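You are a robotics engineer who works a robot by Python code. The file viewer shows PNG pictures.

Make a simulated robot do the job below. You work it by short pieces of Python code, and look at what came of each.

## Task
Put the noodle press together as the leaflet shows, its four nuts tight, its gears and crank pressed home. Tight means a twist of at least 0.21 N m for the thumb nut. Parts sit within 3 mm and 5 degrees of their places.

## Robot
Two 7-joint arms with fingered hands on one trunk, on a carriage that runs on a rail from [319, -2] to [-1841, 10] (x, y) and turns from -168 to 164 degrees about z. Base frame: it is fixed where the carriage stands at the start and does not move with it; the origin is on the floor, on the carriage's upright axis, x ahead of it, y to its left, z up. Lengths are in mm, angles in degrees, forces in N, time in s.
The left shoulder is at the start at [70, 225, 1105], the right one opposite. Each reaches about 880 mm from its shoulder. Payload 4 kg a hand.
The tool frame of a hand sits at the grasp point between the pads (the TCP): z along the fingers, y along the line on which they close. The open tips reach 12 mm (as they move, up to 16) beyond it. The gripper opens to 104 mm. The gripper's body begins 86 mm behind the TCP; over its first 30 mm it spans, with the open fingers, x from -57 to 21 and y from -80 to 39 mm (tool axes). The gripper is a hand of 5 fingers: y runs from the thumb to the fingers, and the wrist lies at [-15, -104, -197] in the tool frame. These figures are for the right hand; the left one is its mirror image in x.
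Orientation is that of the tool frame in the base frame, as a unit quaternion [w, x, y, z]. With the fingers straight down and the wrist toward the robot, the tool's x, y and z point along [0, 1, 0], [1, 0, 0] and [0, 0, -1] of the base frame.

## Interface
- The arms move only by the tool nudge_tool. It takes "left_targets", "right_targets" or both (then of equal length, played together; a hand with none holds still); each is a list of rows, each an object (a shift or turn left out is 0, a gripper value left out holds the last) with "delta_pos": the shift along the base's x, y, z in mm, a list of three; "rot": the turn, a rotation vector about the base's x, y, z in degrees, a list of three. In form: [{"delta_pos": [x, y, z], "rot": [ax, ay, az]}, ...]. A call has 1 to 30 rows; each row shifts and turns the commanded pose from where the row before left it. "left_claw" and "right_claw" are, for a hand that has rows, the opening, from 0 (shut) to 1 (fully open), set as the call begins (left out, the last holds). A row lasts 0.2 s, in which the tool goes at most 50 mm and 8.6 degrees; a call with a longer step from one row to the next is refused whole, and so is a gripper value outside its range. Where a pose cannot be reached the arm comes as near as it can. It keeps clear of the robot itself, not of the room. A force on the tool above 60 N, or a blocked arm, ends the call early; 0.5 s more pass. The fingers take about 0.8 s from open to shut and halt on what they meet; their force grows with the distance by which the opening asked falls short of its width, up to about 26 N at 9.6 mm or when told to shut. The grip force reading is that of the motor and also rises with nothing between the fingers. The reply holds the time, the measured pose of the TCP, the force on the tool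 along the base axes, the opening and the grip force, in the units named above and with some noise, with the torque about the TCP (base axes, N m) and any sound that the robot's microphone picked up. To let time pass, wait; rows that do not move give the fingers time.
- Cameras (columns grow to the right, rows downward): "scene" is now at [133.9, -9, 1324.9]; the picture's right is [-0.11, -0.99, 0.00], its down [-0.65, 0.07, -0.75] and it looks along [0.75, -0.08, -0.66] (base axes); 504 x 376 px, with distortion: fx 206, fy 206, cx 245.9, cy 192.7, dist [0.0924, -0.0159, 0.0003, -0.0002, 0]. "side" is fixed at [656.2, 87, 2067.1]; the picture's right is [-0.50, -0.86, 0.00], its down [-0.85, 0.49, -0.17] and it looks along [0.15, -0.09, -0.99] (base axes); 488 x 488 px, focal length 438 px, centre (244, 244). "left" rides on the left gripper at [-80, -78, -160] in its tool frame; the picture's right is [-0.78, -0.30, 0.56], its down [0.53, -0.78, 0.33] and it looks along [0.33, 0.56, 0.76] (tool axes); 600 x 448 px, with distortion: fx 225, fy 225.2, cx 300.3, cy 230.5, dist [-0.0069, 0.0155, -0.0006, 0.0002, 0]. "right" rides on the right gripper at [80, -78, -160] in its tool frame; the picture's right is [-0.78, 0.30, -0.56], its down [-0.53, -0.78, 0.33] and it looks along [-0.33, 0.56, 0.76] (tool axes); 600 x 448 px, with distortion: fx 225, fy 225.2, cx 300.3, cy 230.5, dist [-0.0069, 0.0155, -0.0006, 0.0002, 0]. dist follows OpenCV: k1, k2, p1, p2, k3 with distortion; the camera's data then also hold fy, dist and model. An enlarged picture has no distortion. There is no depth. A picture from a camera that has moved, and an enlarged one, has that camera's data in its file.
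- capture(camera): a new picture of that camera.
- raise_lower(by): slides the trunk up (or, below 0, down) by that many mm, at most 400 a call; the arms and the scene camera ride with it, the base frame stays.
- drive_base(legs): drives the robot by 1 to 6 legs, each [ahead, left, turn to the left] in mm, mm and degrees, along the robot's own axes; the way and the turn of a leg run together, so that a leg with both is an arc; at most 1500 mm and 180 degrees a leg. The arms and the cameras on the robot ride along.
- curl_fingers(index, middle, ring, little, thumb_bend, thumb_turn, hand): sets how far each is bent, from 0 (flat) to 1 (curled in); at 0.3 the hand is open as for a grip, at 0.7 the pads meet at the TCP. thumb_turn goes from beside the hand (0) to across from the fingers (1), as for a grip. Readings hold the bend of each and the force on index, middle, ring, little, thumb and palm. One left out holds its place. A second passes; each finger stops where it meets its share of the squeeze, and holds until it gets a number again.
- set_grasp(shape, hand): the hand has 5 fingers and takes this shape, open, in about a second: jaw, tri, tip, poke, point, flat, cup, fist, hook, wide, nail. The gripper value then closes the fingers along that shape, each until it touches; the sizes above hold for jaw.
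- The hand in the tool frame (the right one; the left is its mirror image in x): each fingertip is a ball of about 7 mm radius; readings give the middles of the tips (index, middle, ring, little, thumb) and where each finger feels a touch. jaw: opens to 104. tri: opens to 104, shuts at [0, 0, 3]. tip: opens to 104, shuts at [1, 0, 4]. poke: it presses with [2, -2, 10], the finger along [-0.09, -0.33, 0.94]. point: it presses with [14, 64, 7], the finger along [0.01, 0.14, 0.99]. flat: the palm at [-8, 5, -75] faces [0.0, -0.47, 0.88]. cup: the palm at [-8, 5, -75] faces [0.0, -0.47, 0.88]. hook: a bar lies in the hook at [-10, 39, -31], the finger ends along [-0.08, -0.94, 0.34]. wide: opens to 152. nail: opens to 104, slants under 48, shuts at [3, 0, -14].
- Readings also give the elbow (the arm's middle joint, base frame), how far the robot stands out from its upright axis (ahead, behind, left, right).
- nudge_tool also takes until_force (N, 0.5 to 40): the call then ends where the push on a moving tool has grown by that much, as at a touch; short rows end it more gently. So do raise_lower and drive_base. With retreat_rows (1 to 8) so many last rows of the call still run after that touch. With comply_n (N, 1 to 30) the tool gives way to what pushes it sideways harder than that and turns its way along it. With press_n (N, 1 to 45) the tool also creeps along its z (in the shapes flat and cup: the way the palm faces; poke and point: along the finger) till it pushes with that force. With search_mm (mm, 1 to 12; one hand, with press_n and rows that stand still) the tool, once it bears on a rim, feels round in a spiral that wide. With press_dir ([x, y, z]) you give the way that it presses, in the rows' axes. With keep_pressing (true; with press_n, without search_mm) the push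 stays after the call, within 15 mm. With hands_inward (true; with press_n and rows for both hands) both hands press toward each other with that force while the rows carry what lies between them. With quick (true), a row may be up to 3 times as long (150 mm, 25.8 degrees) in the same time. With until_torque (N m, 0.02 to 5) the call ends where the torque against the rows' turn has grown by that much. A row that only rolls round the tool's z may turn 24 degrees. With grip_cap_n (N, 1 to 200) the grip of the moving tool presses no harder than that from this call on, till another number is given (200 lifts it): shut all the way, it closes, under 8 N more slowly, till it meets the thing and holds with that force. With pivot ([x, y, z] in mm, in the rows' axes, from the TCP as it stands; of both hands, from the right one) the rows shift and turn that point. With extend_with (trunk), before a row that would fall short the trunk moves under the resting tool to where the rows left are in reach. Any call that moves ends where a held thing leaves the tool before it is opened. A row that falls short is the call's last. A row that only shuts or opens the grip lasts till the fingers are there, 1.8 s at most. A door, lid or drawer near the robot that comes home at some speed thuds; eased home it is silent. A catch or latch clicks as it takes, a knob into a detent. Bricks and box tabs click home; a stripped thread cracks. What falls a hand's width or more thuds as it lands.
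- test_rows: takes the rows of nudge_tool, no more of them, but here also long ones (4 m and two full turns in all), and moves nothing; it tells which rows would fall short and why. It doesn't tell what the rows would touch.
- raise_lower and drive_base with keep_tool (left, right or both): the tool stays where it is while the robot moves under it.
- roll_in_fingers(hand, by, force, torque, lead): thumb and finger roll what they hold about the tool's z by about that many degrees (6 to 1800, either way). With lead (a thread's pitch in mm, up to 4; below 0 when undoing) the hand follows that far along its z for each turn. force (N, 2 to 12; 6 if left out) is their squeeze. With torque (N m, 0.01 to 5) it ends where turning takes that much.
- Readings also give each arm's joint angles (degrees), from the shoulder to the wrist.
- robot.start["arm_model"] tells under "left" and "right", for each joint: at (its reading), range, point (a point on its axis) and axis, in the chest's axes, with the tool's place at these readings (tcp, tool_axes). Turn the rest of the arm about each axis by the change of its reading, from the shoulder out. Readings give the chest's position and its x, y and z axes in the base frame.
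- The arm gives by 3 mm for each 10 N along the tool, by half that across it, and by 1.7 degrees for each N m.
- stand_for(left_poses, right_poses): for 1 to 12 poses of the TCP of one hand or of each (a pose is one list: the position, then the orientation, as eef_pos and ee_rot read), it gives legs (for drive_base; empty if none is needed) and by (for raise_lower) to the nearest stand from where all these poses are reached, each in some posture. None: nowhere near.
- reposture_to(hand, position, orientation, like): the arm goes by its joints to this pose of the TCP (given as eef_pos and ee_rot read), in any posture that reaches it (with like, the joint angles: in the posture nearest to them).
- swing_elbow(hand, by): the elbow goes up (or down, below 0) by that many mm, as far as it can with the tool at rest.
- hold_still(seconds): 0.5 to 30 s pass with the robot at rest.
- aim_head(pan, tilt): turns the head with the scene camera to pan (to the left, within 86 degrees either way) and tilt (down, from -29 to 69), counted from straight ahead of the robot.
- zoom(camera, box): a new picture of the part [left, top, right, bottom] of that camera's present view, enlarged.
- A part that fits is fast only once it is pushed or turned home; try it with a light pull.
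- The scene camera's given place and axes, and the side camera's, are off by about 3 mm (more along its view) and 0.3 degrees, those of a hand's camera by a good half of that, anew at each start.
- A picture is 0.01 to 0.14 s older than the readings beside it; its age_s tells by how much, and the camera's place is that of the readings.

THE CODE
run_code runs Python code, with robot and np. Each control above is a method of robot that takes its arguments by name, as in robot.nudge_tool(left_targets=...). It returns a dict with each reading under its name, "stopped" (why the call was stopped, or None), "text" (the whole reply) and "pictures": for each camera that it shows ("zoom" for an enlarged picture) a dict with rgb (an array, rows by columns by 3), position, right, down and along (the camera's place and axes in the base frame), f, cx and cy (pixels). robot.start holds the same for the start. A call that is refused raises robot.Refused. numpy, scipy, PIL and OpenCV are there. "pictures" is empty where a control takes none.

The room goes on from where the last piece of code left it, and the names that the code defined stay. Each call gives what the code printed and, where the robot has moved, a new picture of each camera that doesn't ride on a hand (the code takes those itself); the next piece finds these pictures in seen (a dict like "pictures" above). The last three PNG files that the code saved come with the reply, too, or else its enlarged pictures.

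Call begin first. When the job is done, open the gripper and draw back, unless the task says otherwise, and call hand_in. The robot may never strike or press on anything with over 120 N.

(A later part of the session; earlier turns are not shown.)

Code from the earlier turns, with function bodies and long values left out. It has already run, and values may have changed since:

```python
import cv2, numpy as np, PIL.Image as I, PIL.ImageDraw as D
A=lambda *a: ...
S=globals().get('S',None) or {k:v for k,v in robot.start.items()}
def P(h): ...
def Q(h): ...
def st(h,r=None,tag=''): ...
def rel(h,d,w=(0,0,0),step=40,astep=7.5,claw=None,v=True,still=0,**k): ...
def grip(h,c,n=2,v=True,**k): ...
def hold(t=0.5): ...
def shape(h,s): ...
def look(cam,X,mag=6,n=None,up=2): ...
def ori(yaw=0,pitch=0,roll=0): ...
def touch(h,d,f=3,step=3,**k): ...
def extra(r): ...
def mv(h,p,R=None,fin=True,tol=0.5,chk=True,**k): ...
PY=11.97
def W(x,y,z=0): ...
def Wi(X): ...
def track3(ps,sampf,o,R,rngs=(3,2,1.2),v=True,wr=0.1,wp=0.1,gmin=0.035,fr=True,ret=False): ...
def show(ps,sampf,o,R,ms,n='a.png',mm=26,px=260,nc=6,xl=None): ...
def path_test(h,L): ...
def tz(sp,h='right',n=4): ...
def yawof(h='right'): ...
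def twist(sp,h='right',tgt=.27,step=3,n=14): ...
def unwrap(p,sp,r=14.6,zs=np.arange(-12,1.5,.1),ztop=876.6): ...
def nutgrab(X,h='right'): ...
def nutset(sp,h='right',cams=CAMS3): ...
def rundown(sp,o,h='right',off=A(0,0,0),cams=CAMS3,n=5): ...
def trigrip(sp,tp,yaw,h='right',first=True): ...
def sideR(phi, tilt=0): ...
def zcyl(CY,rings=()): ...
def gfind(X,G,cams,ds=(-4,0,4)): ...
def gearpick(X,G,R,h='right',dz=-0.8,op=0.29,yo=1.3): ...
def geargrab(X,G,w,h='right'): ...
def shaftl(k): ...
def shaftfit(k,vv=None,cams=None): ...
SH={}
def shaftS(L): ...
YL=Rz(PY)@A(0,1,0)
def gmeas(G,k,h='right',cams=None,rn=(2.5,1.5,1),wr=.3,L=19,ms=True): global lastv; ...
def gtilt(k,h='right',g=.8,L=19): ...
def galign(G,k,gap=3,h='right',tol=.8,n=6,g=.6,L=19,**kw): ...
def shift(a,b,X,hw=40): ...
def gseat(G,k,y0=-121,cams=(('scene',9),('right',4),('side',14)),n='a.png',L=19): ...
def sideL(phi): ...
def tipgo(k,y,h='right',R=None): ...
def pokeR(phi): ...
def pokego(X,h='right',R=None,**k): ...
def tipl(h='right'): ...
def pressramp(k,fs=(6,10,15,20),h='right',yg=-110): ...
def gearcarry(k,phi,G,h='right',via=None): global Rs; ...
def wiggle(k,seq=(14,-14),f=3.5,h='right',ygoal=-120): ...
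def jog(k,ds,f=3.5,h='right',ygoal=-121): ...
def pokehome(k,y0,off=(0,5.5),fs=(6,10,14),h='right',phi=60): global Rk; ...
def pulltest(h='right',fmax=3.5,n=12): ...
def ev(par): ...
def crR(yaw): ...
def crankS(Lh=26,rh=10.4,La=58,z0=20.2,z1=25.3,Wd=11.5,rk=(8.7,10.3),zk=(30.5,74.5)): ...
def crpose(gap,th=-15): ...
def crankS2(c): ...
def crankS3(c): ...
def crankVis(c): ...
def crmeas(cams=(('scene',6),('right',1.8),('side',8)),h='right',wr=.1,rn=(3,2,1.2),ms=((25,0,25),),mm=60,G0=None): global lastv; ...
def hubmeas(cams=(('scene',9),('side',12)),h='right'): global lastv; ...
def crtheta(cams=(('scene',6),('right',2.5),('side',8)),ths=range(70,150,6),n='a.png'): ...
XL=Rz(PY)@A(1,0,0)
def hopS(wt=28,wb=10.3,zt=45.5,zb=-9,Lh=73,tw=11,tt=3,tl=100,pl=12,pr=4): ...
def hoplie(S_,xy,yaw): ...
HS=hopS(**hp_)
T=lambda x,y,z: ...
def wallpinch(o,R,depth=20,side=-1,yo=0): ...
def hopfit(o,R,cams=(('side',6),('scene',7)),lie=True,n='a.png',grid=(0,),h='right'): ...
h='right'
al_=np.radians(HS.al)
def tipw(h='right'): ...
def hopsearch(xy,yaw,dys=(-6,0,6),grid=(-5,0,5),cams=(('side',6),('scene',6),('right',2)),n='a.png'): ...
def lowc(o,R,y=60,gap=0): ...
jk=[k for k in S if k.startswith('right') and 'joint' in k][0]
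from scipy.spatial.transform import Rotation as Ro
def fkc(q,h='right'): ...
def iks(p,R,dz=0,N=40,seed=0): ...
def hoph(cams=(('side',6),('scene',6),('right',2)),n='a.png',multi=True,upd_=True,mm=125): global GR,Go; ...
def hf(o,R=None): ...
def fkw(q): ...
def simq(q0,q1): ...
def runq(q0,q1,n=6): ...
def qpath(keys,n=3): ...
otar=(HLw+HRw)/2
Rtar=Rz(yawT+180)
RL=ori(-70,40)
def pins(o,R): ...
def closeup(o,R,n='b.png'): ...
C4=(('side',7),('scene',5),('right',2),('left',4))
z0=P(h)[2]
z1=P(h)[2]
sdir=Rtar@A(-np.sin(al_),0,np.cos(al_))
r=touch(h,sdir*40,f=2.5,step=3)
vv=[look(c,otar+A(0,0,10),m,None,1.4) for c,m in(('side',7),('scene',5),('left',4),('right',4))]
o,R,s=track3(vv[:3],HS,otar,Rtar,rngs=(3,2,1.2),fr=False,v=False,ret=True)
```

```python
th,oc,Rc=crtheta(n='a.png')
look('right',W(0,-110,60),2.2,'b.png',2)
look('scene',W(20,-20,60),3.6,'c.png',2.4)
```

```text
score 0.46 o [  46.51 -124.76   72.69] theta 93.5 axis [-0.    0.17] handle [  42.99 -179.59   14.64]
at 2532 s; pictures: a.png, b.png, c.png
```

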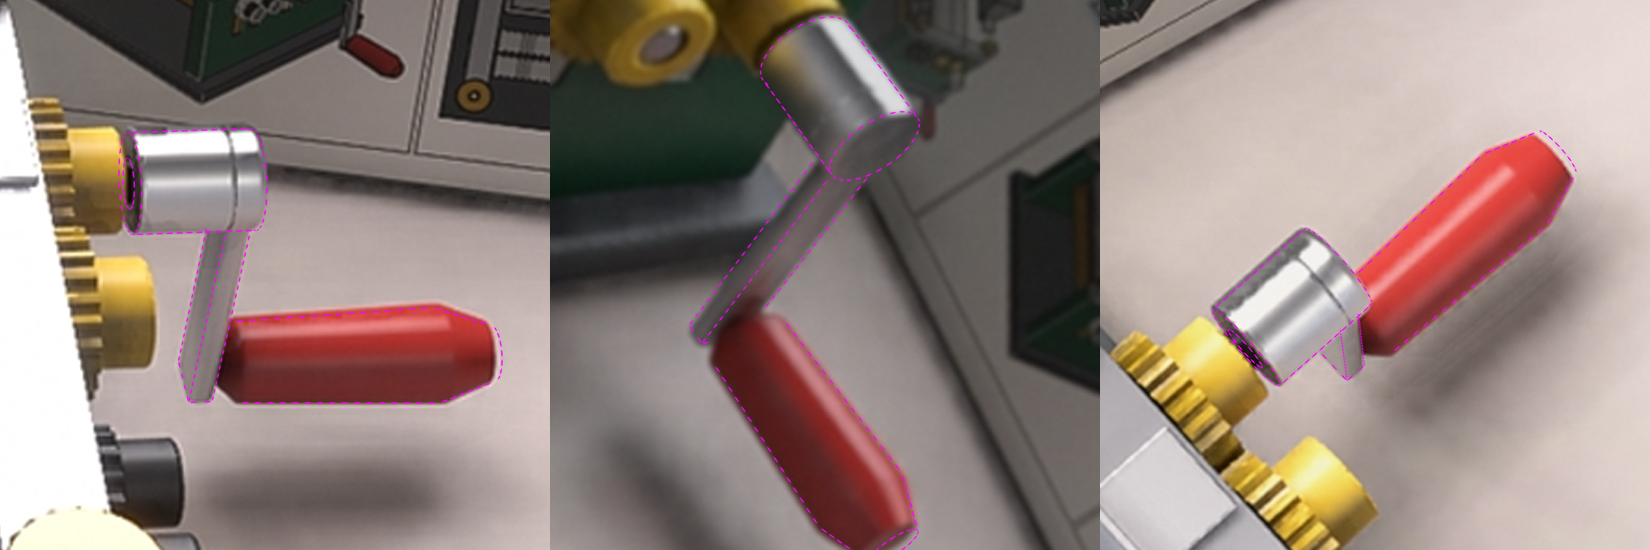

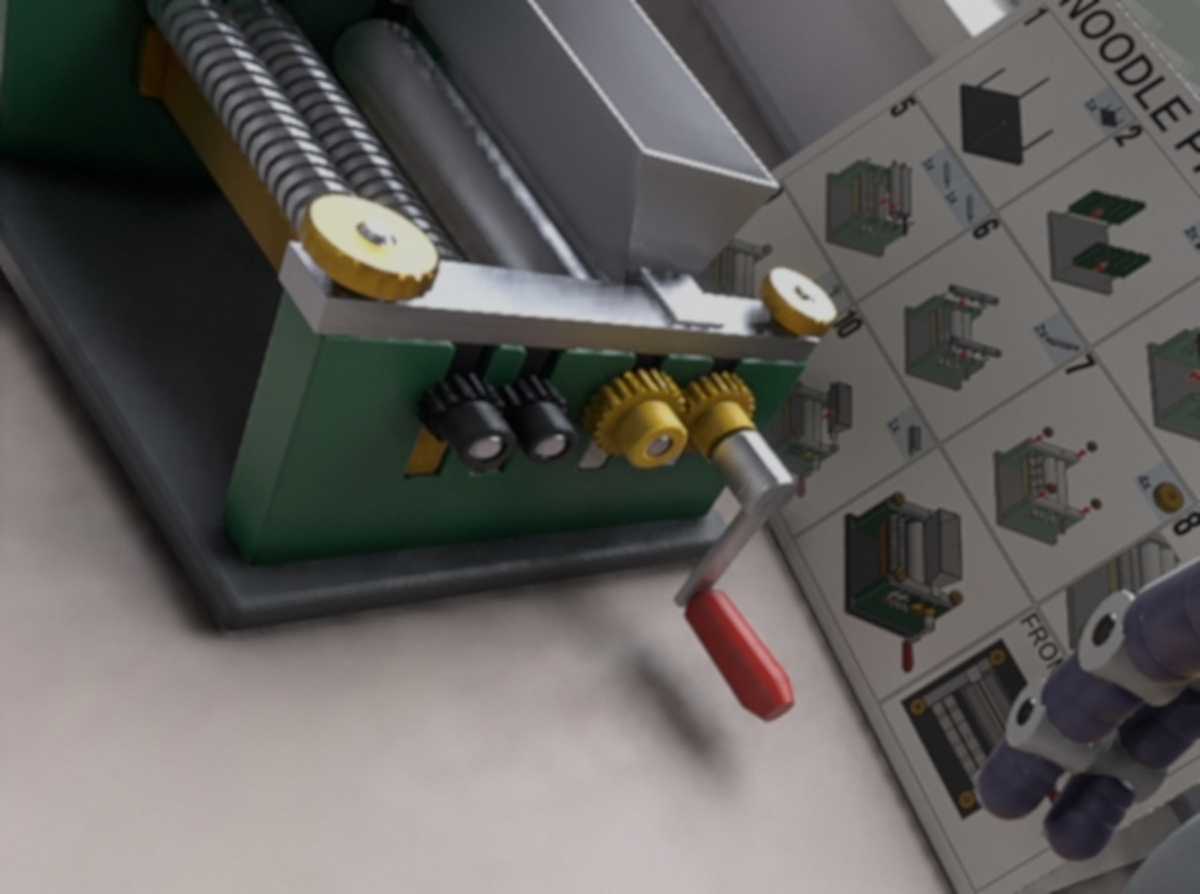

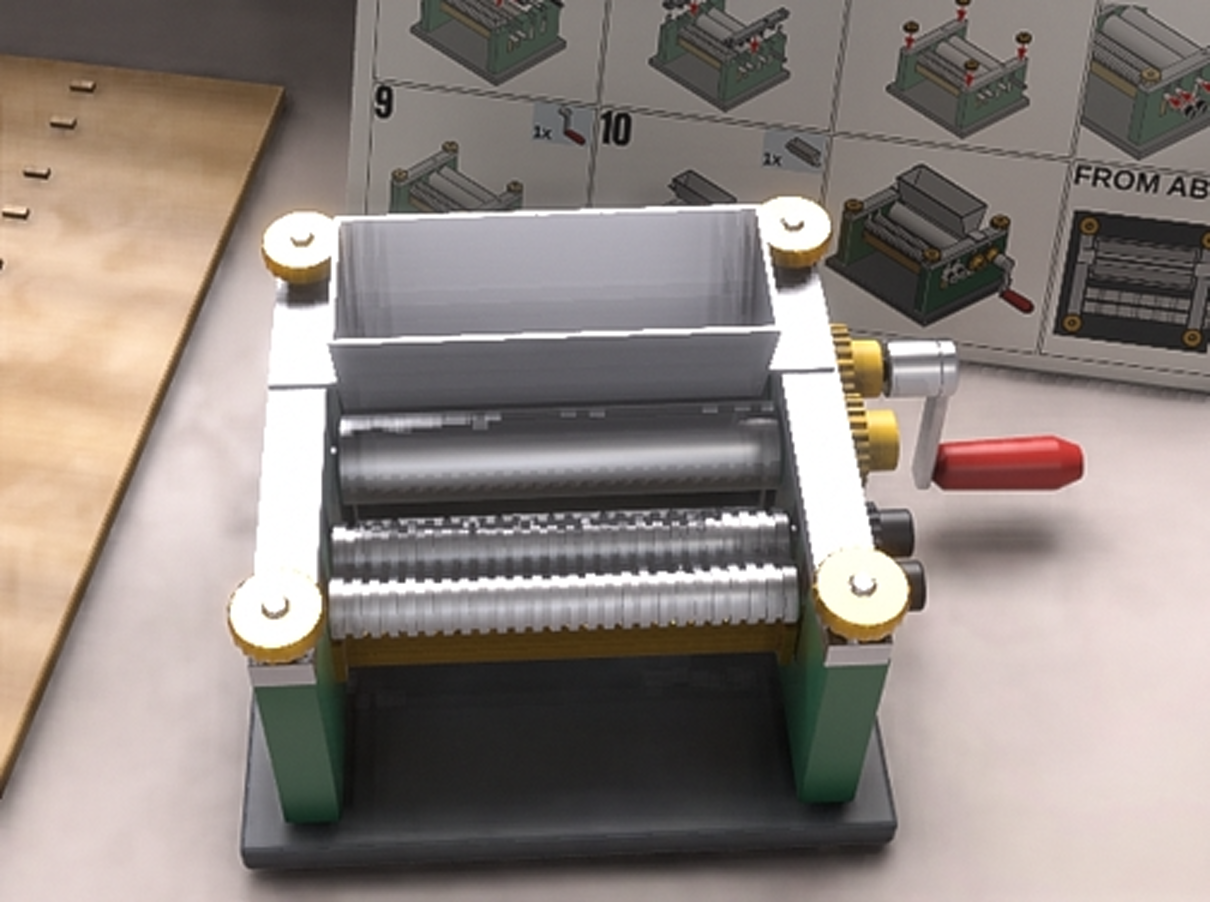

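```python
for k in range(2):
    crtheta(cams=(('scene',8),('side',10)),ths=range(84,100,3),n='a.png')
    crtheta(cams=(('scene',8),('right',3.5),('side',10)),ths=range(84,100,3),n='b.png')
    hold(10)
print(SH[3])
```

```text
score 0.54 o [  46.5  -124.74   72.82] theta 93.5 axis [0.03 0.15] handle [  42.91 -179.59   14.78]
score 0.46 o [  46.57 -124.78   72.59] theta 93.6 axis [0.01 0.19] handle [  42.94 -179.58   14.52]
score 0.52 o [  46.47 -124.68   72.7 ] theta 93.4 axis [0.08 0.13] handle [  42.96 -179.55   14.68]
score 0.47 o [  46.53 -124.75   72.5 ] theta 93.5 axis [-0.01  0.18] handle [  42.97 -179.57   14.44]
[  47.18 -143.04   73.26]
at 2552 s; pictures: scene, side, a.png, b.png
```

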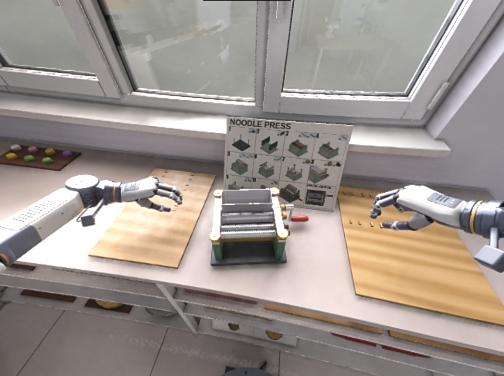

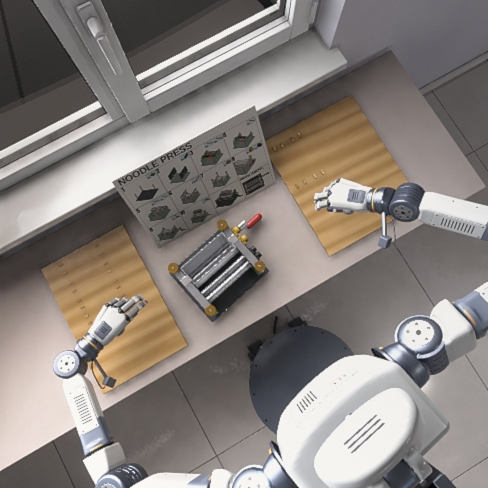

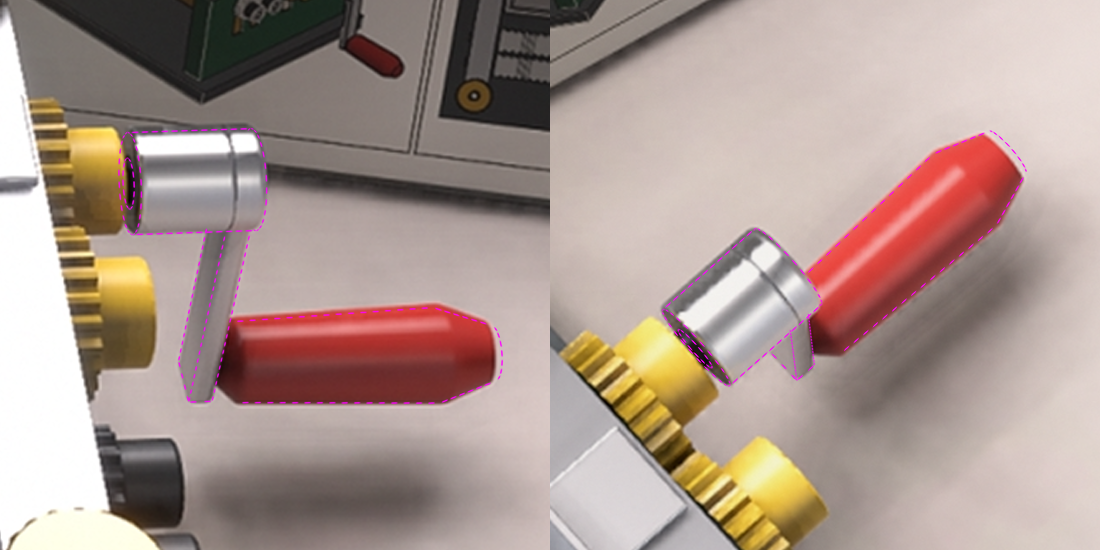

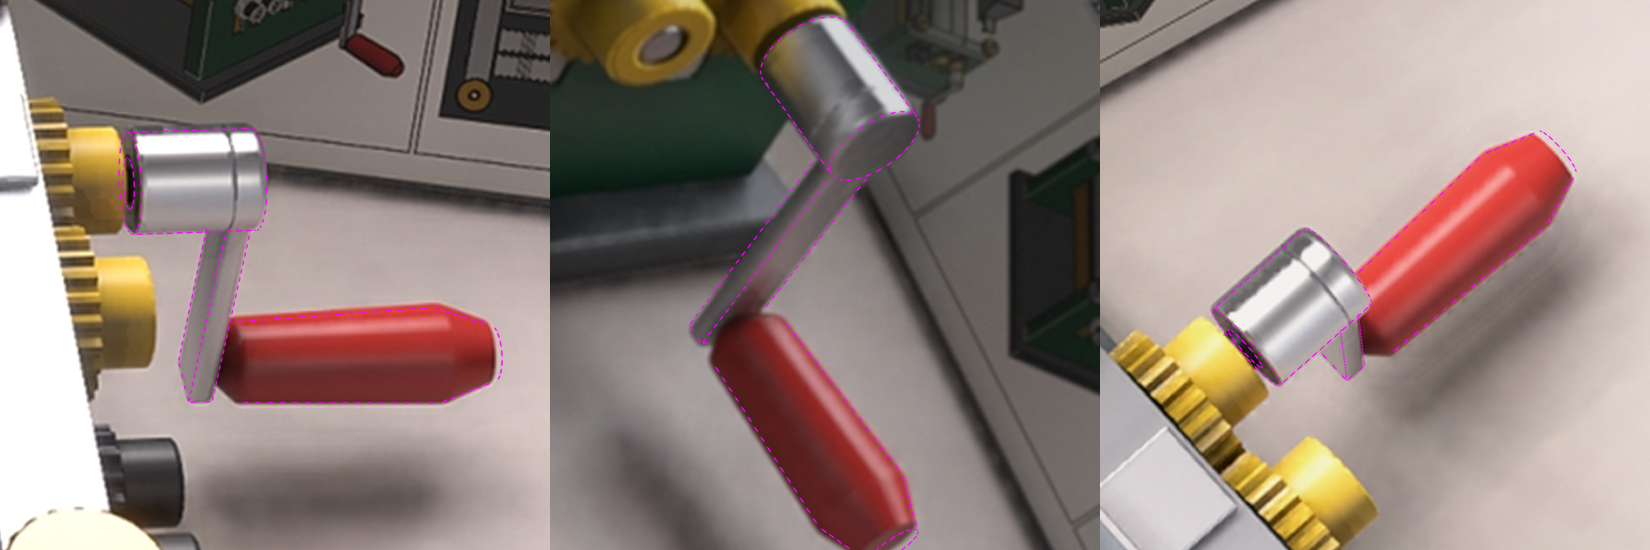

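```python
mv(h,A(820,-260,900),ori(75,15),fin=False)
shape(h,'poke'); tp=A(S[h+'_fingertips'])[0]; print(tp)
Rp=ori(PY+85,18)
X0=W(17,-186,15)
path_test(h,[(X0+A(0,-25,70)-Rp@tp,Rp),(X0-Rp@tp,Rp),(X0+XL*14-Rp@tp,Rp)])
pokego(X0+A(0,-25,75),R=Rp,fin=False)
pokego(X0+A(0,0,28),R=Rp,fin=False)
print(Wi(tipw()),S[jk])
look('scene',W(30,-170,50),6,'a.png',1.8)
```

```text
go err 0.6/0.4 r p [ 820.6 -260.1  899.9] rot [ 10.14 -12.59  74.82] F [-0.5 -0.7 -0.1] T [0.0, 0.04, -0.02] gap 17.6 ff [0.0, 0.0, 0.1, 0.0, 0.0, 0.1]  
poke r p [ 820.3 -260.1  900.1] rot [ 10.05 -12.49  74.6 ] F [1.2 0.  0.1] T [0.02, 0.01, 0.01] gap 0.1 ff [0.1, 0.0, 0.0, 0.0, 0.1, 0.1]  
[2.1 4.3 3.9]
every row is in reach
go err 1.6/0.3 r p [ 872.5 -128.   847.9] rot [ 14.98 -13.32  96.11] F [-0.1  0.6  0.4] T [-0.03, -0.01, 0.0] gap 0.1 ff [0.0, 0.0, 0.1, 0.1, 0.0, 0.0]  
go err 2.9/0.2 r p [ 869.7 -101.6  798.8] rot [ 15.34 -13.5   96.19] F [ 0.  -0.1  0.2] T [-0.04, 0.01, 0.0] gap 0.1 ff [0.0, 0.0, 0.0, 0.0, 0.1, 0.1]  
[  15.21 -187.6    41.4 ] [58.3, 54.5, -74.1, 83.1, 129.6, -57.3, -82.2]
at 2557 s; pictures: scene, side, a.png
```

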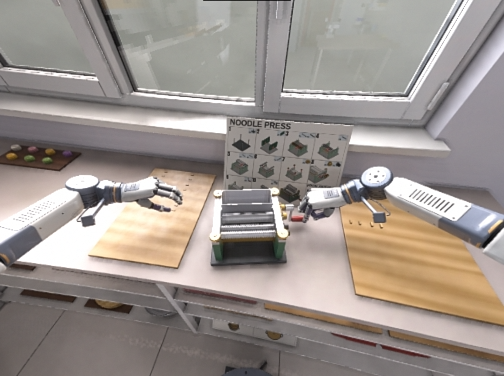

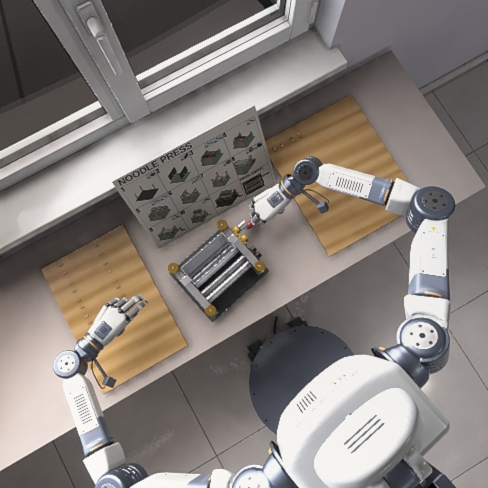

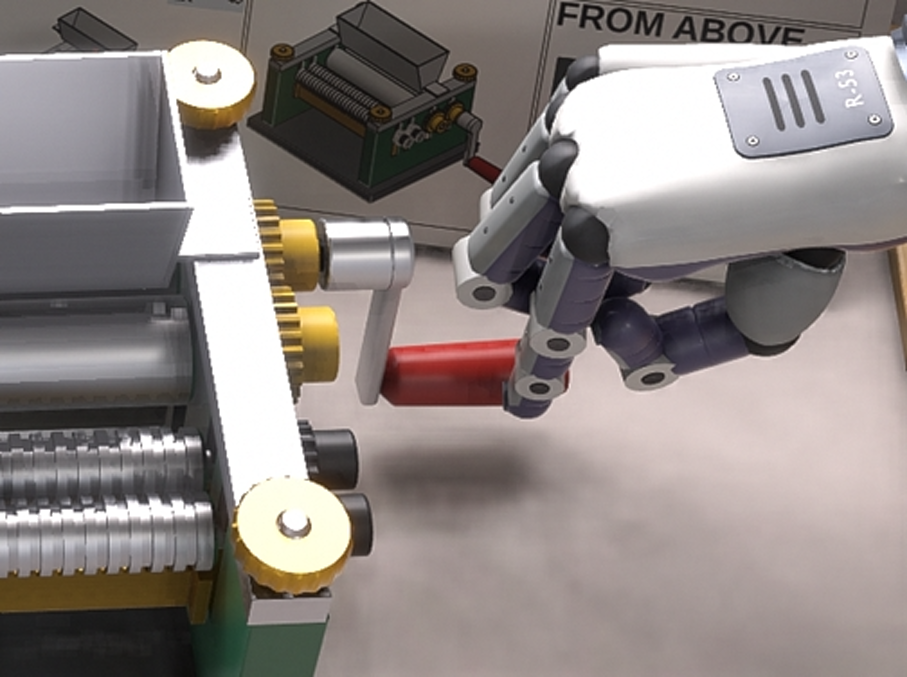

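```python
r=touch(h,W(17,-190,16)-tipw(),f=2.5,step=2.5); print(Wi(tipw()))
def th_():
    return crtheta(cams=(('scene',8),('side',10)),ths=range(84,100,3),n='a.png')[0]
r=touch(h,XL*(25-Wi(tipw())[0]),f=3,step=1); hold(.6); print(Wi(tipw()),S[h+'_finger forces']); t=th_()
```

```text
touch r p [ 871.7 -102.6  774.6] rot [ 15.34 -13.5   96.19] F [ 0.1 -0.4 -0.7] T [-0.03, 0.01, -0.03] gap 0.1 ff [0.0, 0.1, 0.1, 0.0, 0.0, 0.0]  
[  16.96 -188.99   17.2 ]
touch r p [ 879.8 -101.8  772.7] rot [ 15.34 -13.5   96.19] F [ 0.2 -0.3  0.2] T [0.01, 0.0, 0.01] gap 0.1 ff [0.0, 0.0, 0.0, 0.1, 0.0, 0.0]  
[  24.98 -189.77   15.4 ] [0.0, 0.1, 0.0, 0.1, 0.0, 0.0]
score 0.57 o [  46.6  -124.74   72.7 ] theta 93.6 axis [0.31 0.18] handle [  42.69 -179.54   14.64]
at 2562 s; pictures: scene, side, a.png
```

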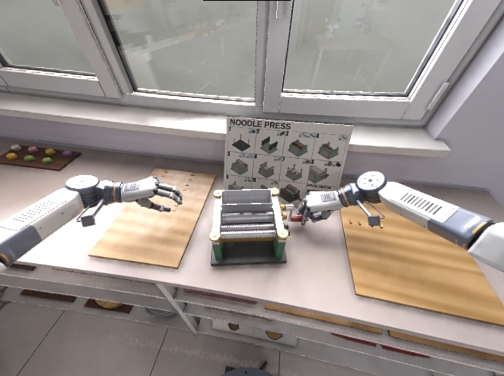

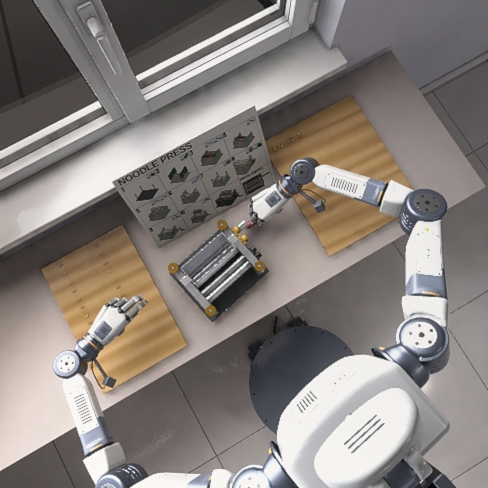

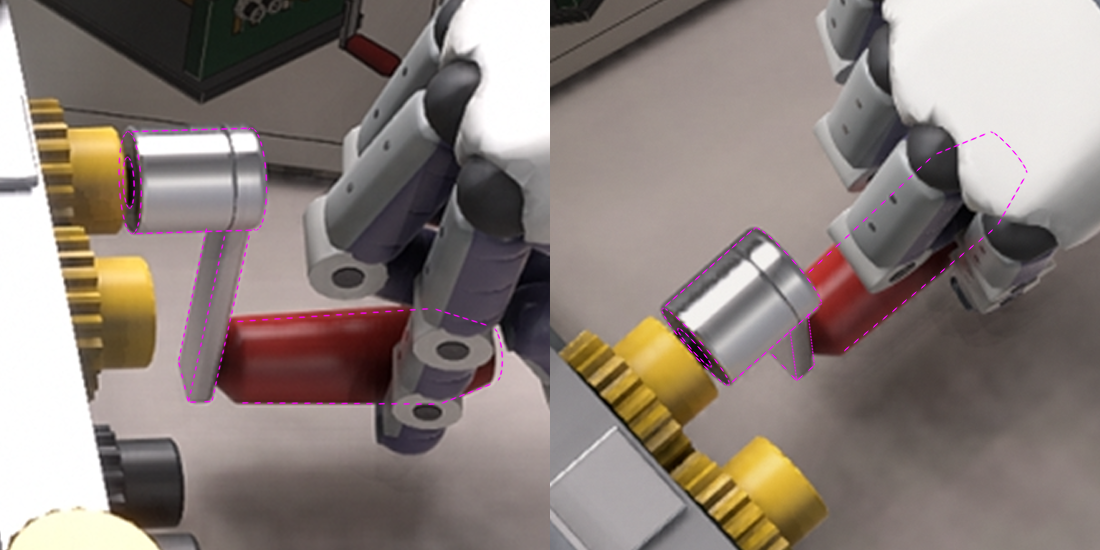

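```python
for k in range(7):
    r=touch(h,XL*1.2,f=3,step=.6); hold(.6); print(Wi(tipw()),S[h+'_finger forces']); t=th_()
    if t<90.3 or r['stopped']: break
```

```text
touch r p [ 881.8 -101.3  773.3] rot [ 15.34 -13.5   96.19] F [ 0.7 -0.4 -0.3] T [0.02, -0.02, -0.01] gap 0.1 ff [0.2, 0.0, 0.0, 0.1, 0.1, 0.1]  
[  27.23 -189.74   16.  ] [0.0, 0.1, 0.0, 0.0, 0.1, 0.0]
score 0.56 o [  46.67 -124.71   72.79] theta 91.8 axis [0.63 0.21] handle [  44.28 -179.48   14.62]
touch r p [ 882.6 -100.4  773.1] rot [ 15.34 -13.5   96.19] F [-0.4  0.3  0.3] T [-0.04, 0.01, -0.03] gap 0.1 ff [0.1, 0.0, 0.1, 0.0, 0.0, 0.0]  
[  28.08 -189.1    15.8 ] [0.0, 0.0, 0.1, 0.1, 0.0, 0.0]
score 0.59 o [  46.67 -124.73   72.83] theta 90.9 axis [0.49 0.25] handle [  45.24 -179.46   14.6 ]
touch r p [ 883.3 -100.5  772.5] rot [ 15.34 -13.5   96.19] F [0.3 0.4 0.5] T [0.03, -0.02, 0.0] gap 0.1 ff [0.1, 0.1, 0.0, 0.0, 0.0, 0.1]  
[  28.75 -189.34   15.2 ] [0.1, 0.1, 0.1, 0.1, 0.0, 0.1]
score 0.60 o [  46.65 -124.68   72.96] theta 90.1 axis [0.51 0.21] handle [  46.09 -179.46   14.76]
at 2566 s; pictures: scene, side, a.png
```

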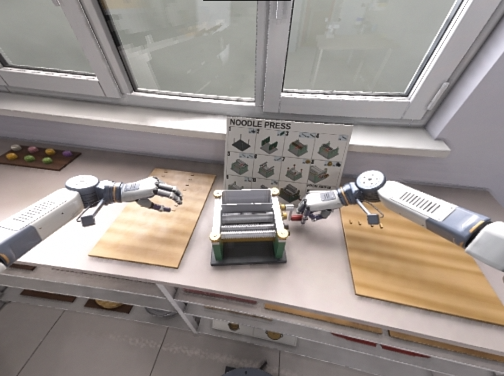

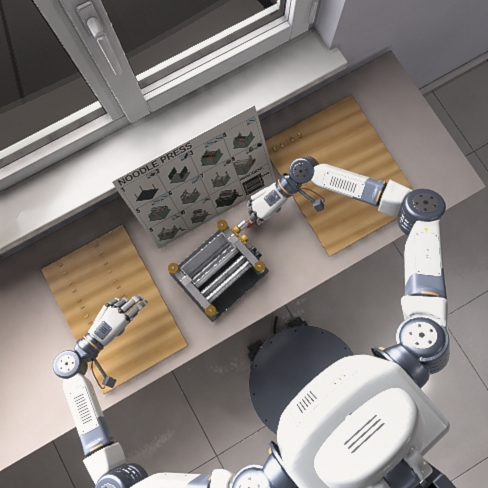

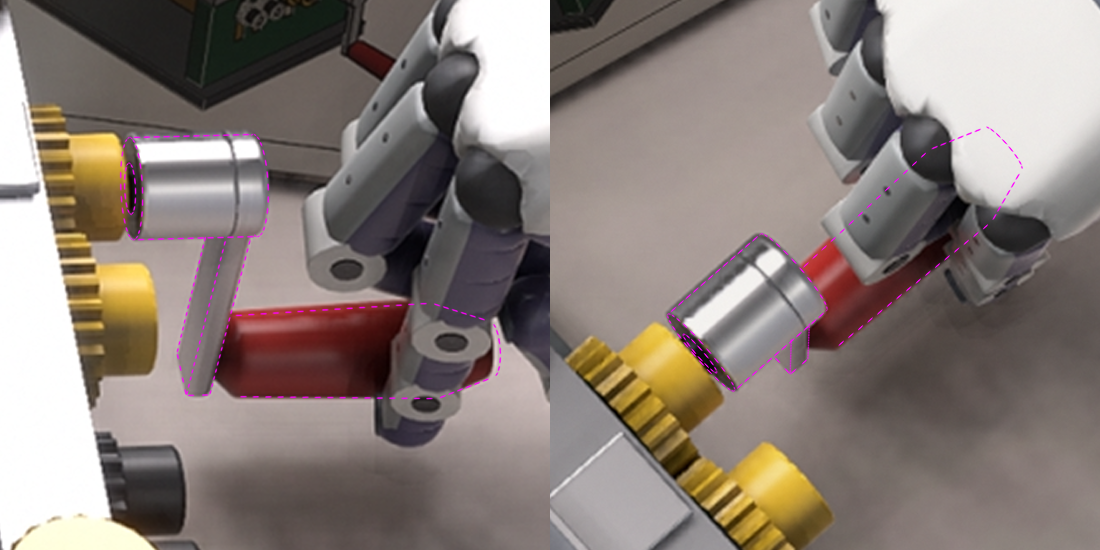

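```python
rel(h,-XL*10,step=3)
rel(h,-YL*25+A(0,0,50),step=10)
mv(h,A(820,-260,920),ori(70,15),fin=False)
mv(h,A(720,-340,980),ori(40,10),fin=False)
mv('left',P('left')+A(-20,50,70),RL,fin=False)
mv('left',A(680,430,1000),ori(-40,10),fin=False)
shape(h,'jaw'); shape('left','jaw')
grip(h,1.0,n=4); grip('left',1.0,n=4)
hold(20)
t=th_()
vv=[look(c,otar+A(0,0,10),m,None,1.4) for c,m in(('side',7),('scene',5))]
o,R,s=track3(vv,HS,otar,Rtar,rngs=(3,2,1.2),fr=False,v=False,ret=True)
print('hopper',Wi(o),'target',Wi(otar),'tilt',np.degrees(Ro.from_matrix(Rtar.T@R).as_rotvec()),s)
look('scene',W(20,-25,60),3.4,'b.png',2.4)
look('side',W(10,-35,60),3.6,'c.png',2.2)
```

```text
rel r p [ 873.4 -102.3  773.3] rot [ 15.25 -13.6   96.19] F [ 0.3 -0.6  0.4] T [-0.01, 0.03, -0.05] gap 0.1 ff [0.0, 0.0, 0.0, 0.0, 0.1, 0.1]  
rel r p [ 879.5 -125.8  822.7] rot [ 15.34 -13.5   96.19] F [0.  0.4 0. ] T [0.01, -0.04, -0.01] gap 0.1 ff [0.0, 0.0, 0.1, 0.0, 0.0, 0.1]  
go err 2.0/0.4 r p [ 818.2 -259.5  920.7] rot [  8.82 -13.15  69.37] F [-0.6 -1.2  0.1] T [0.02, 0.0, -0.01] gap 0.1 ff [0.0, 0.0, 0.1, 0.0, 0.0, 0.0]  
go err 1.0/0.3 r p [ 720.4 -340.9  979.7] rot [ 3.65 -9.78 40.11] F [-1.1  0.1  0.9] T [0.01, 0.02, 0.0] gap 0.1 ff [0.0, 0.0, 0.0, 0.1, 0.0, 0.1]  
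go err 2.5/0.4 l p [807.6 374.4 912.5] rot [-24.   -34.9  -67.16] F [-0.7  0.3  0.8] T [0.02, 0.0, 0.01] gap 39.2 ff [0.0, 0.0, 0.0, 0.0, 0.1, 0.0]  
go err 2.7/0.4 l p [682.6 430.3 999.5] rot [ -3.81  -9.77 -39.64] F [0.3 0.2 0.3] T [-0.01, 0.0, 0.01] gap 39.2 ff [0.0, 0.0, 0.0, 0.0, 0.0, 0.0]  
jaw r p [ 720.2 -340.9  979.6] rot [ 3.73 -9.52 40.16] F [-0.3 -0.5  0.7] T [-0.02, -0.01, -0.03] gap 96.4 ff [0.0, 0.0, 0.1, 0.1, 0.0, 0.1]  
jaw l p [682.9 430.4 999.1] rot [ -3.97  -9.77 -39.75] F [ 0.3  0.  -1.7] T [0.01, -0.01, -0.01] gap 97.3 ff [0.0, 0.0, 0.0, 0.0, 0.1, 0.1]  
grip r p [ 720.3 -340.9  979.7] rot [ 3.73 -9.52 40.16] F ('mean', [0.17, -0.01, 0.24]) T [-0.02, 0.0, -0.01] gap 96.7 ff [0.1, 0.1, 0.0, 0.1, 0.0, 0.0]  
grip l p [682.9 430.4 999.2] rot [ -3.97  -9.77 -39.75] F ('mean', [0.5, 0.01, -0.2]) T [0.01, 0.0, 0.01] gap 99.7 ff [0.1, 0.0, 0.0, 0.1, 0.0, 0.1]  
score 0.54 o [  46.62 -124.78   72.55] theta 90.3 axis [0.31 0.22] handle [  45.97 -179.55   14.34]
hopper [ 29.21   1.08 107.24] target [ 29.75   0.56 107.6 ] tilt [-0.01 -0.83  0.02] 0.6034912718204489
at 2607 s; pictures: scene, side, a.png, b.png, c.png
```

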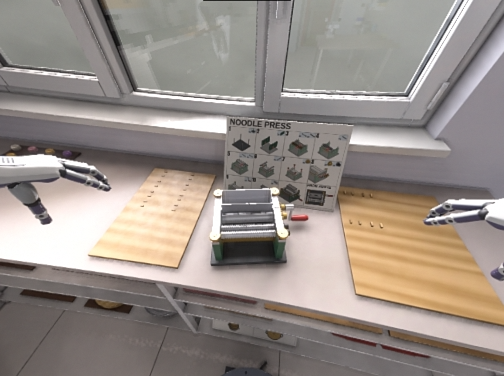

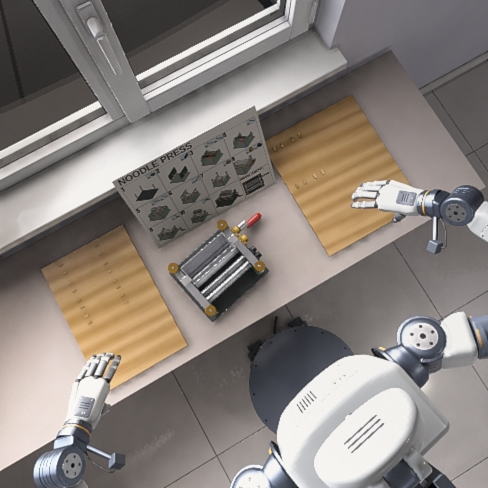

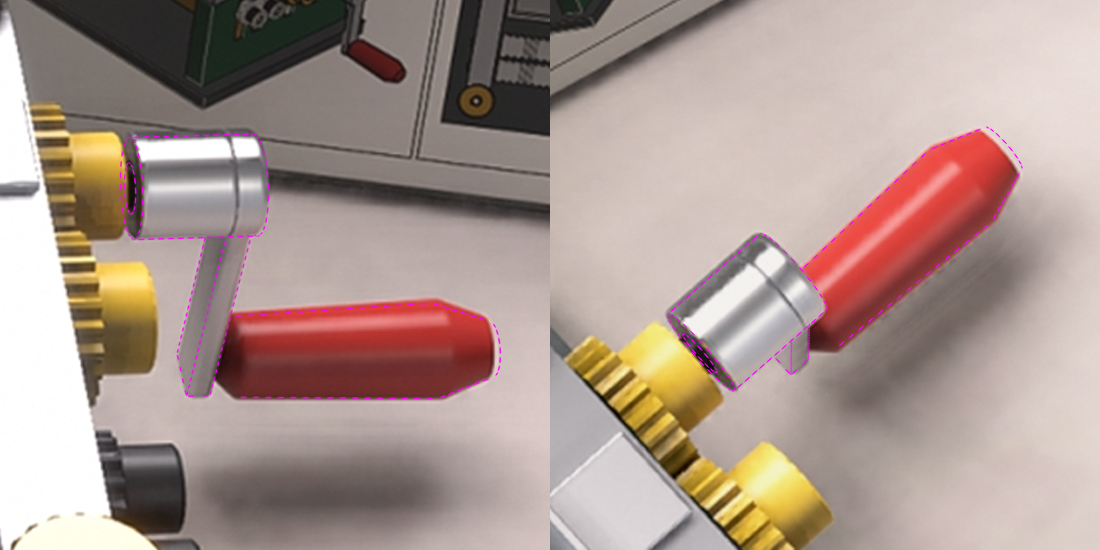

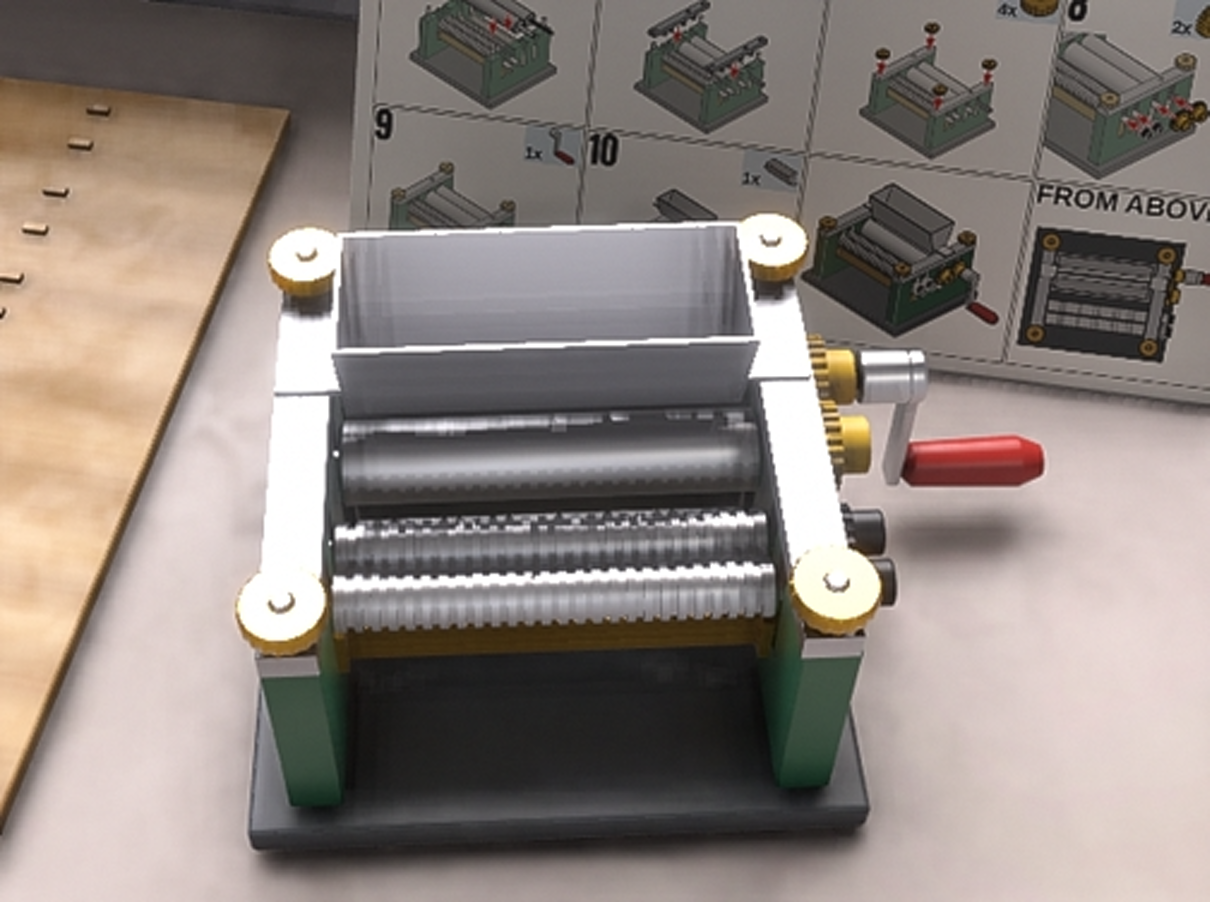

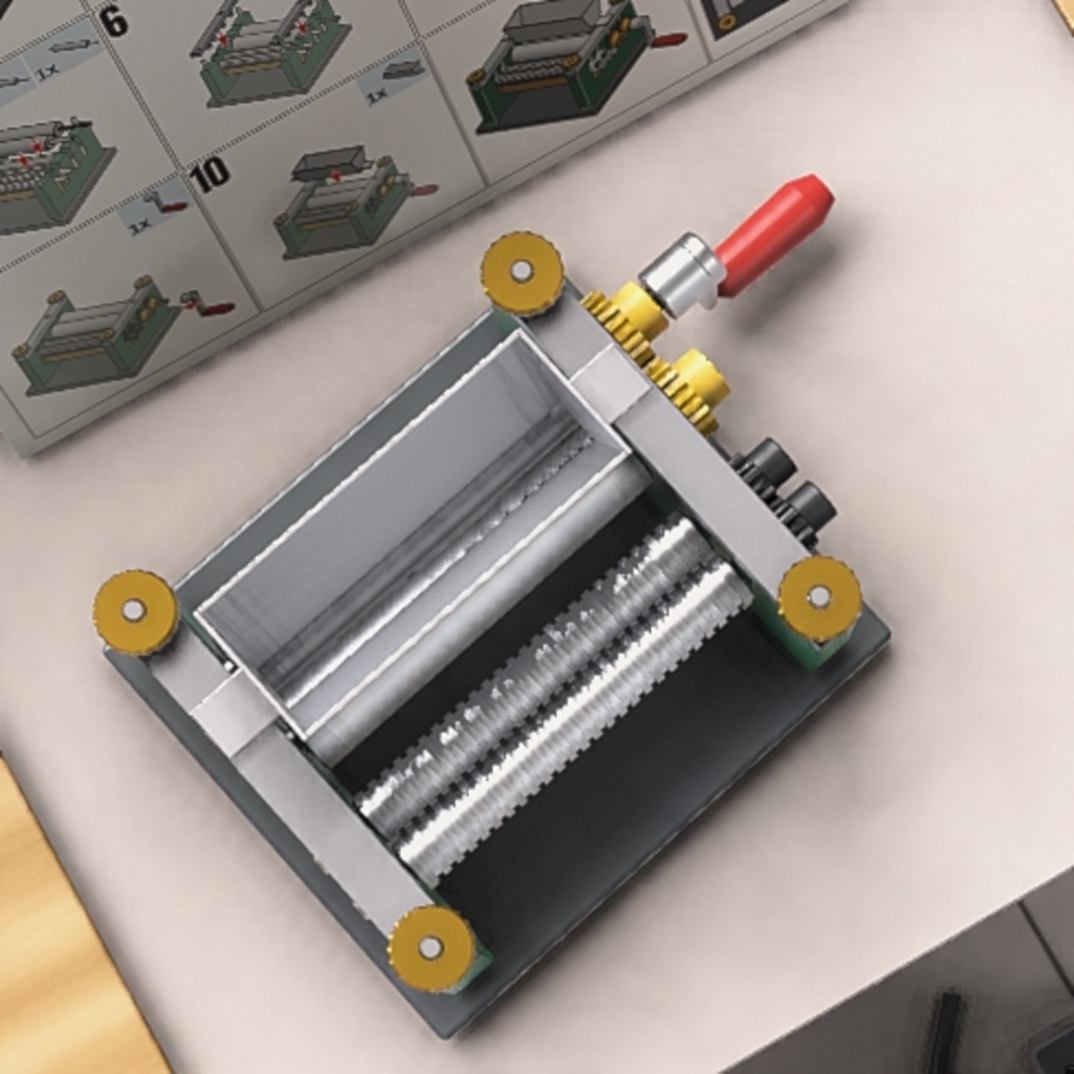

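Request:
hand_in()

```text
Handed in.
```

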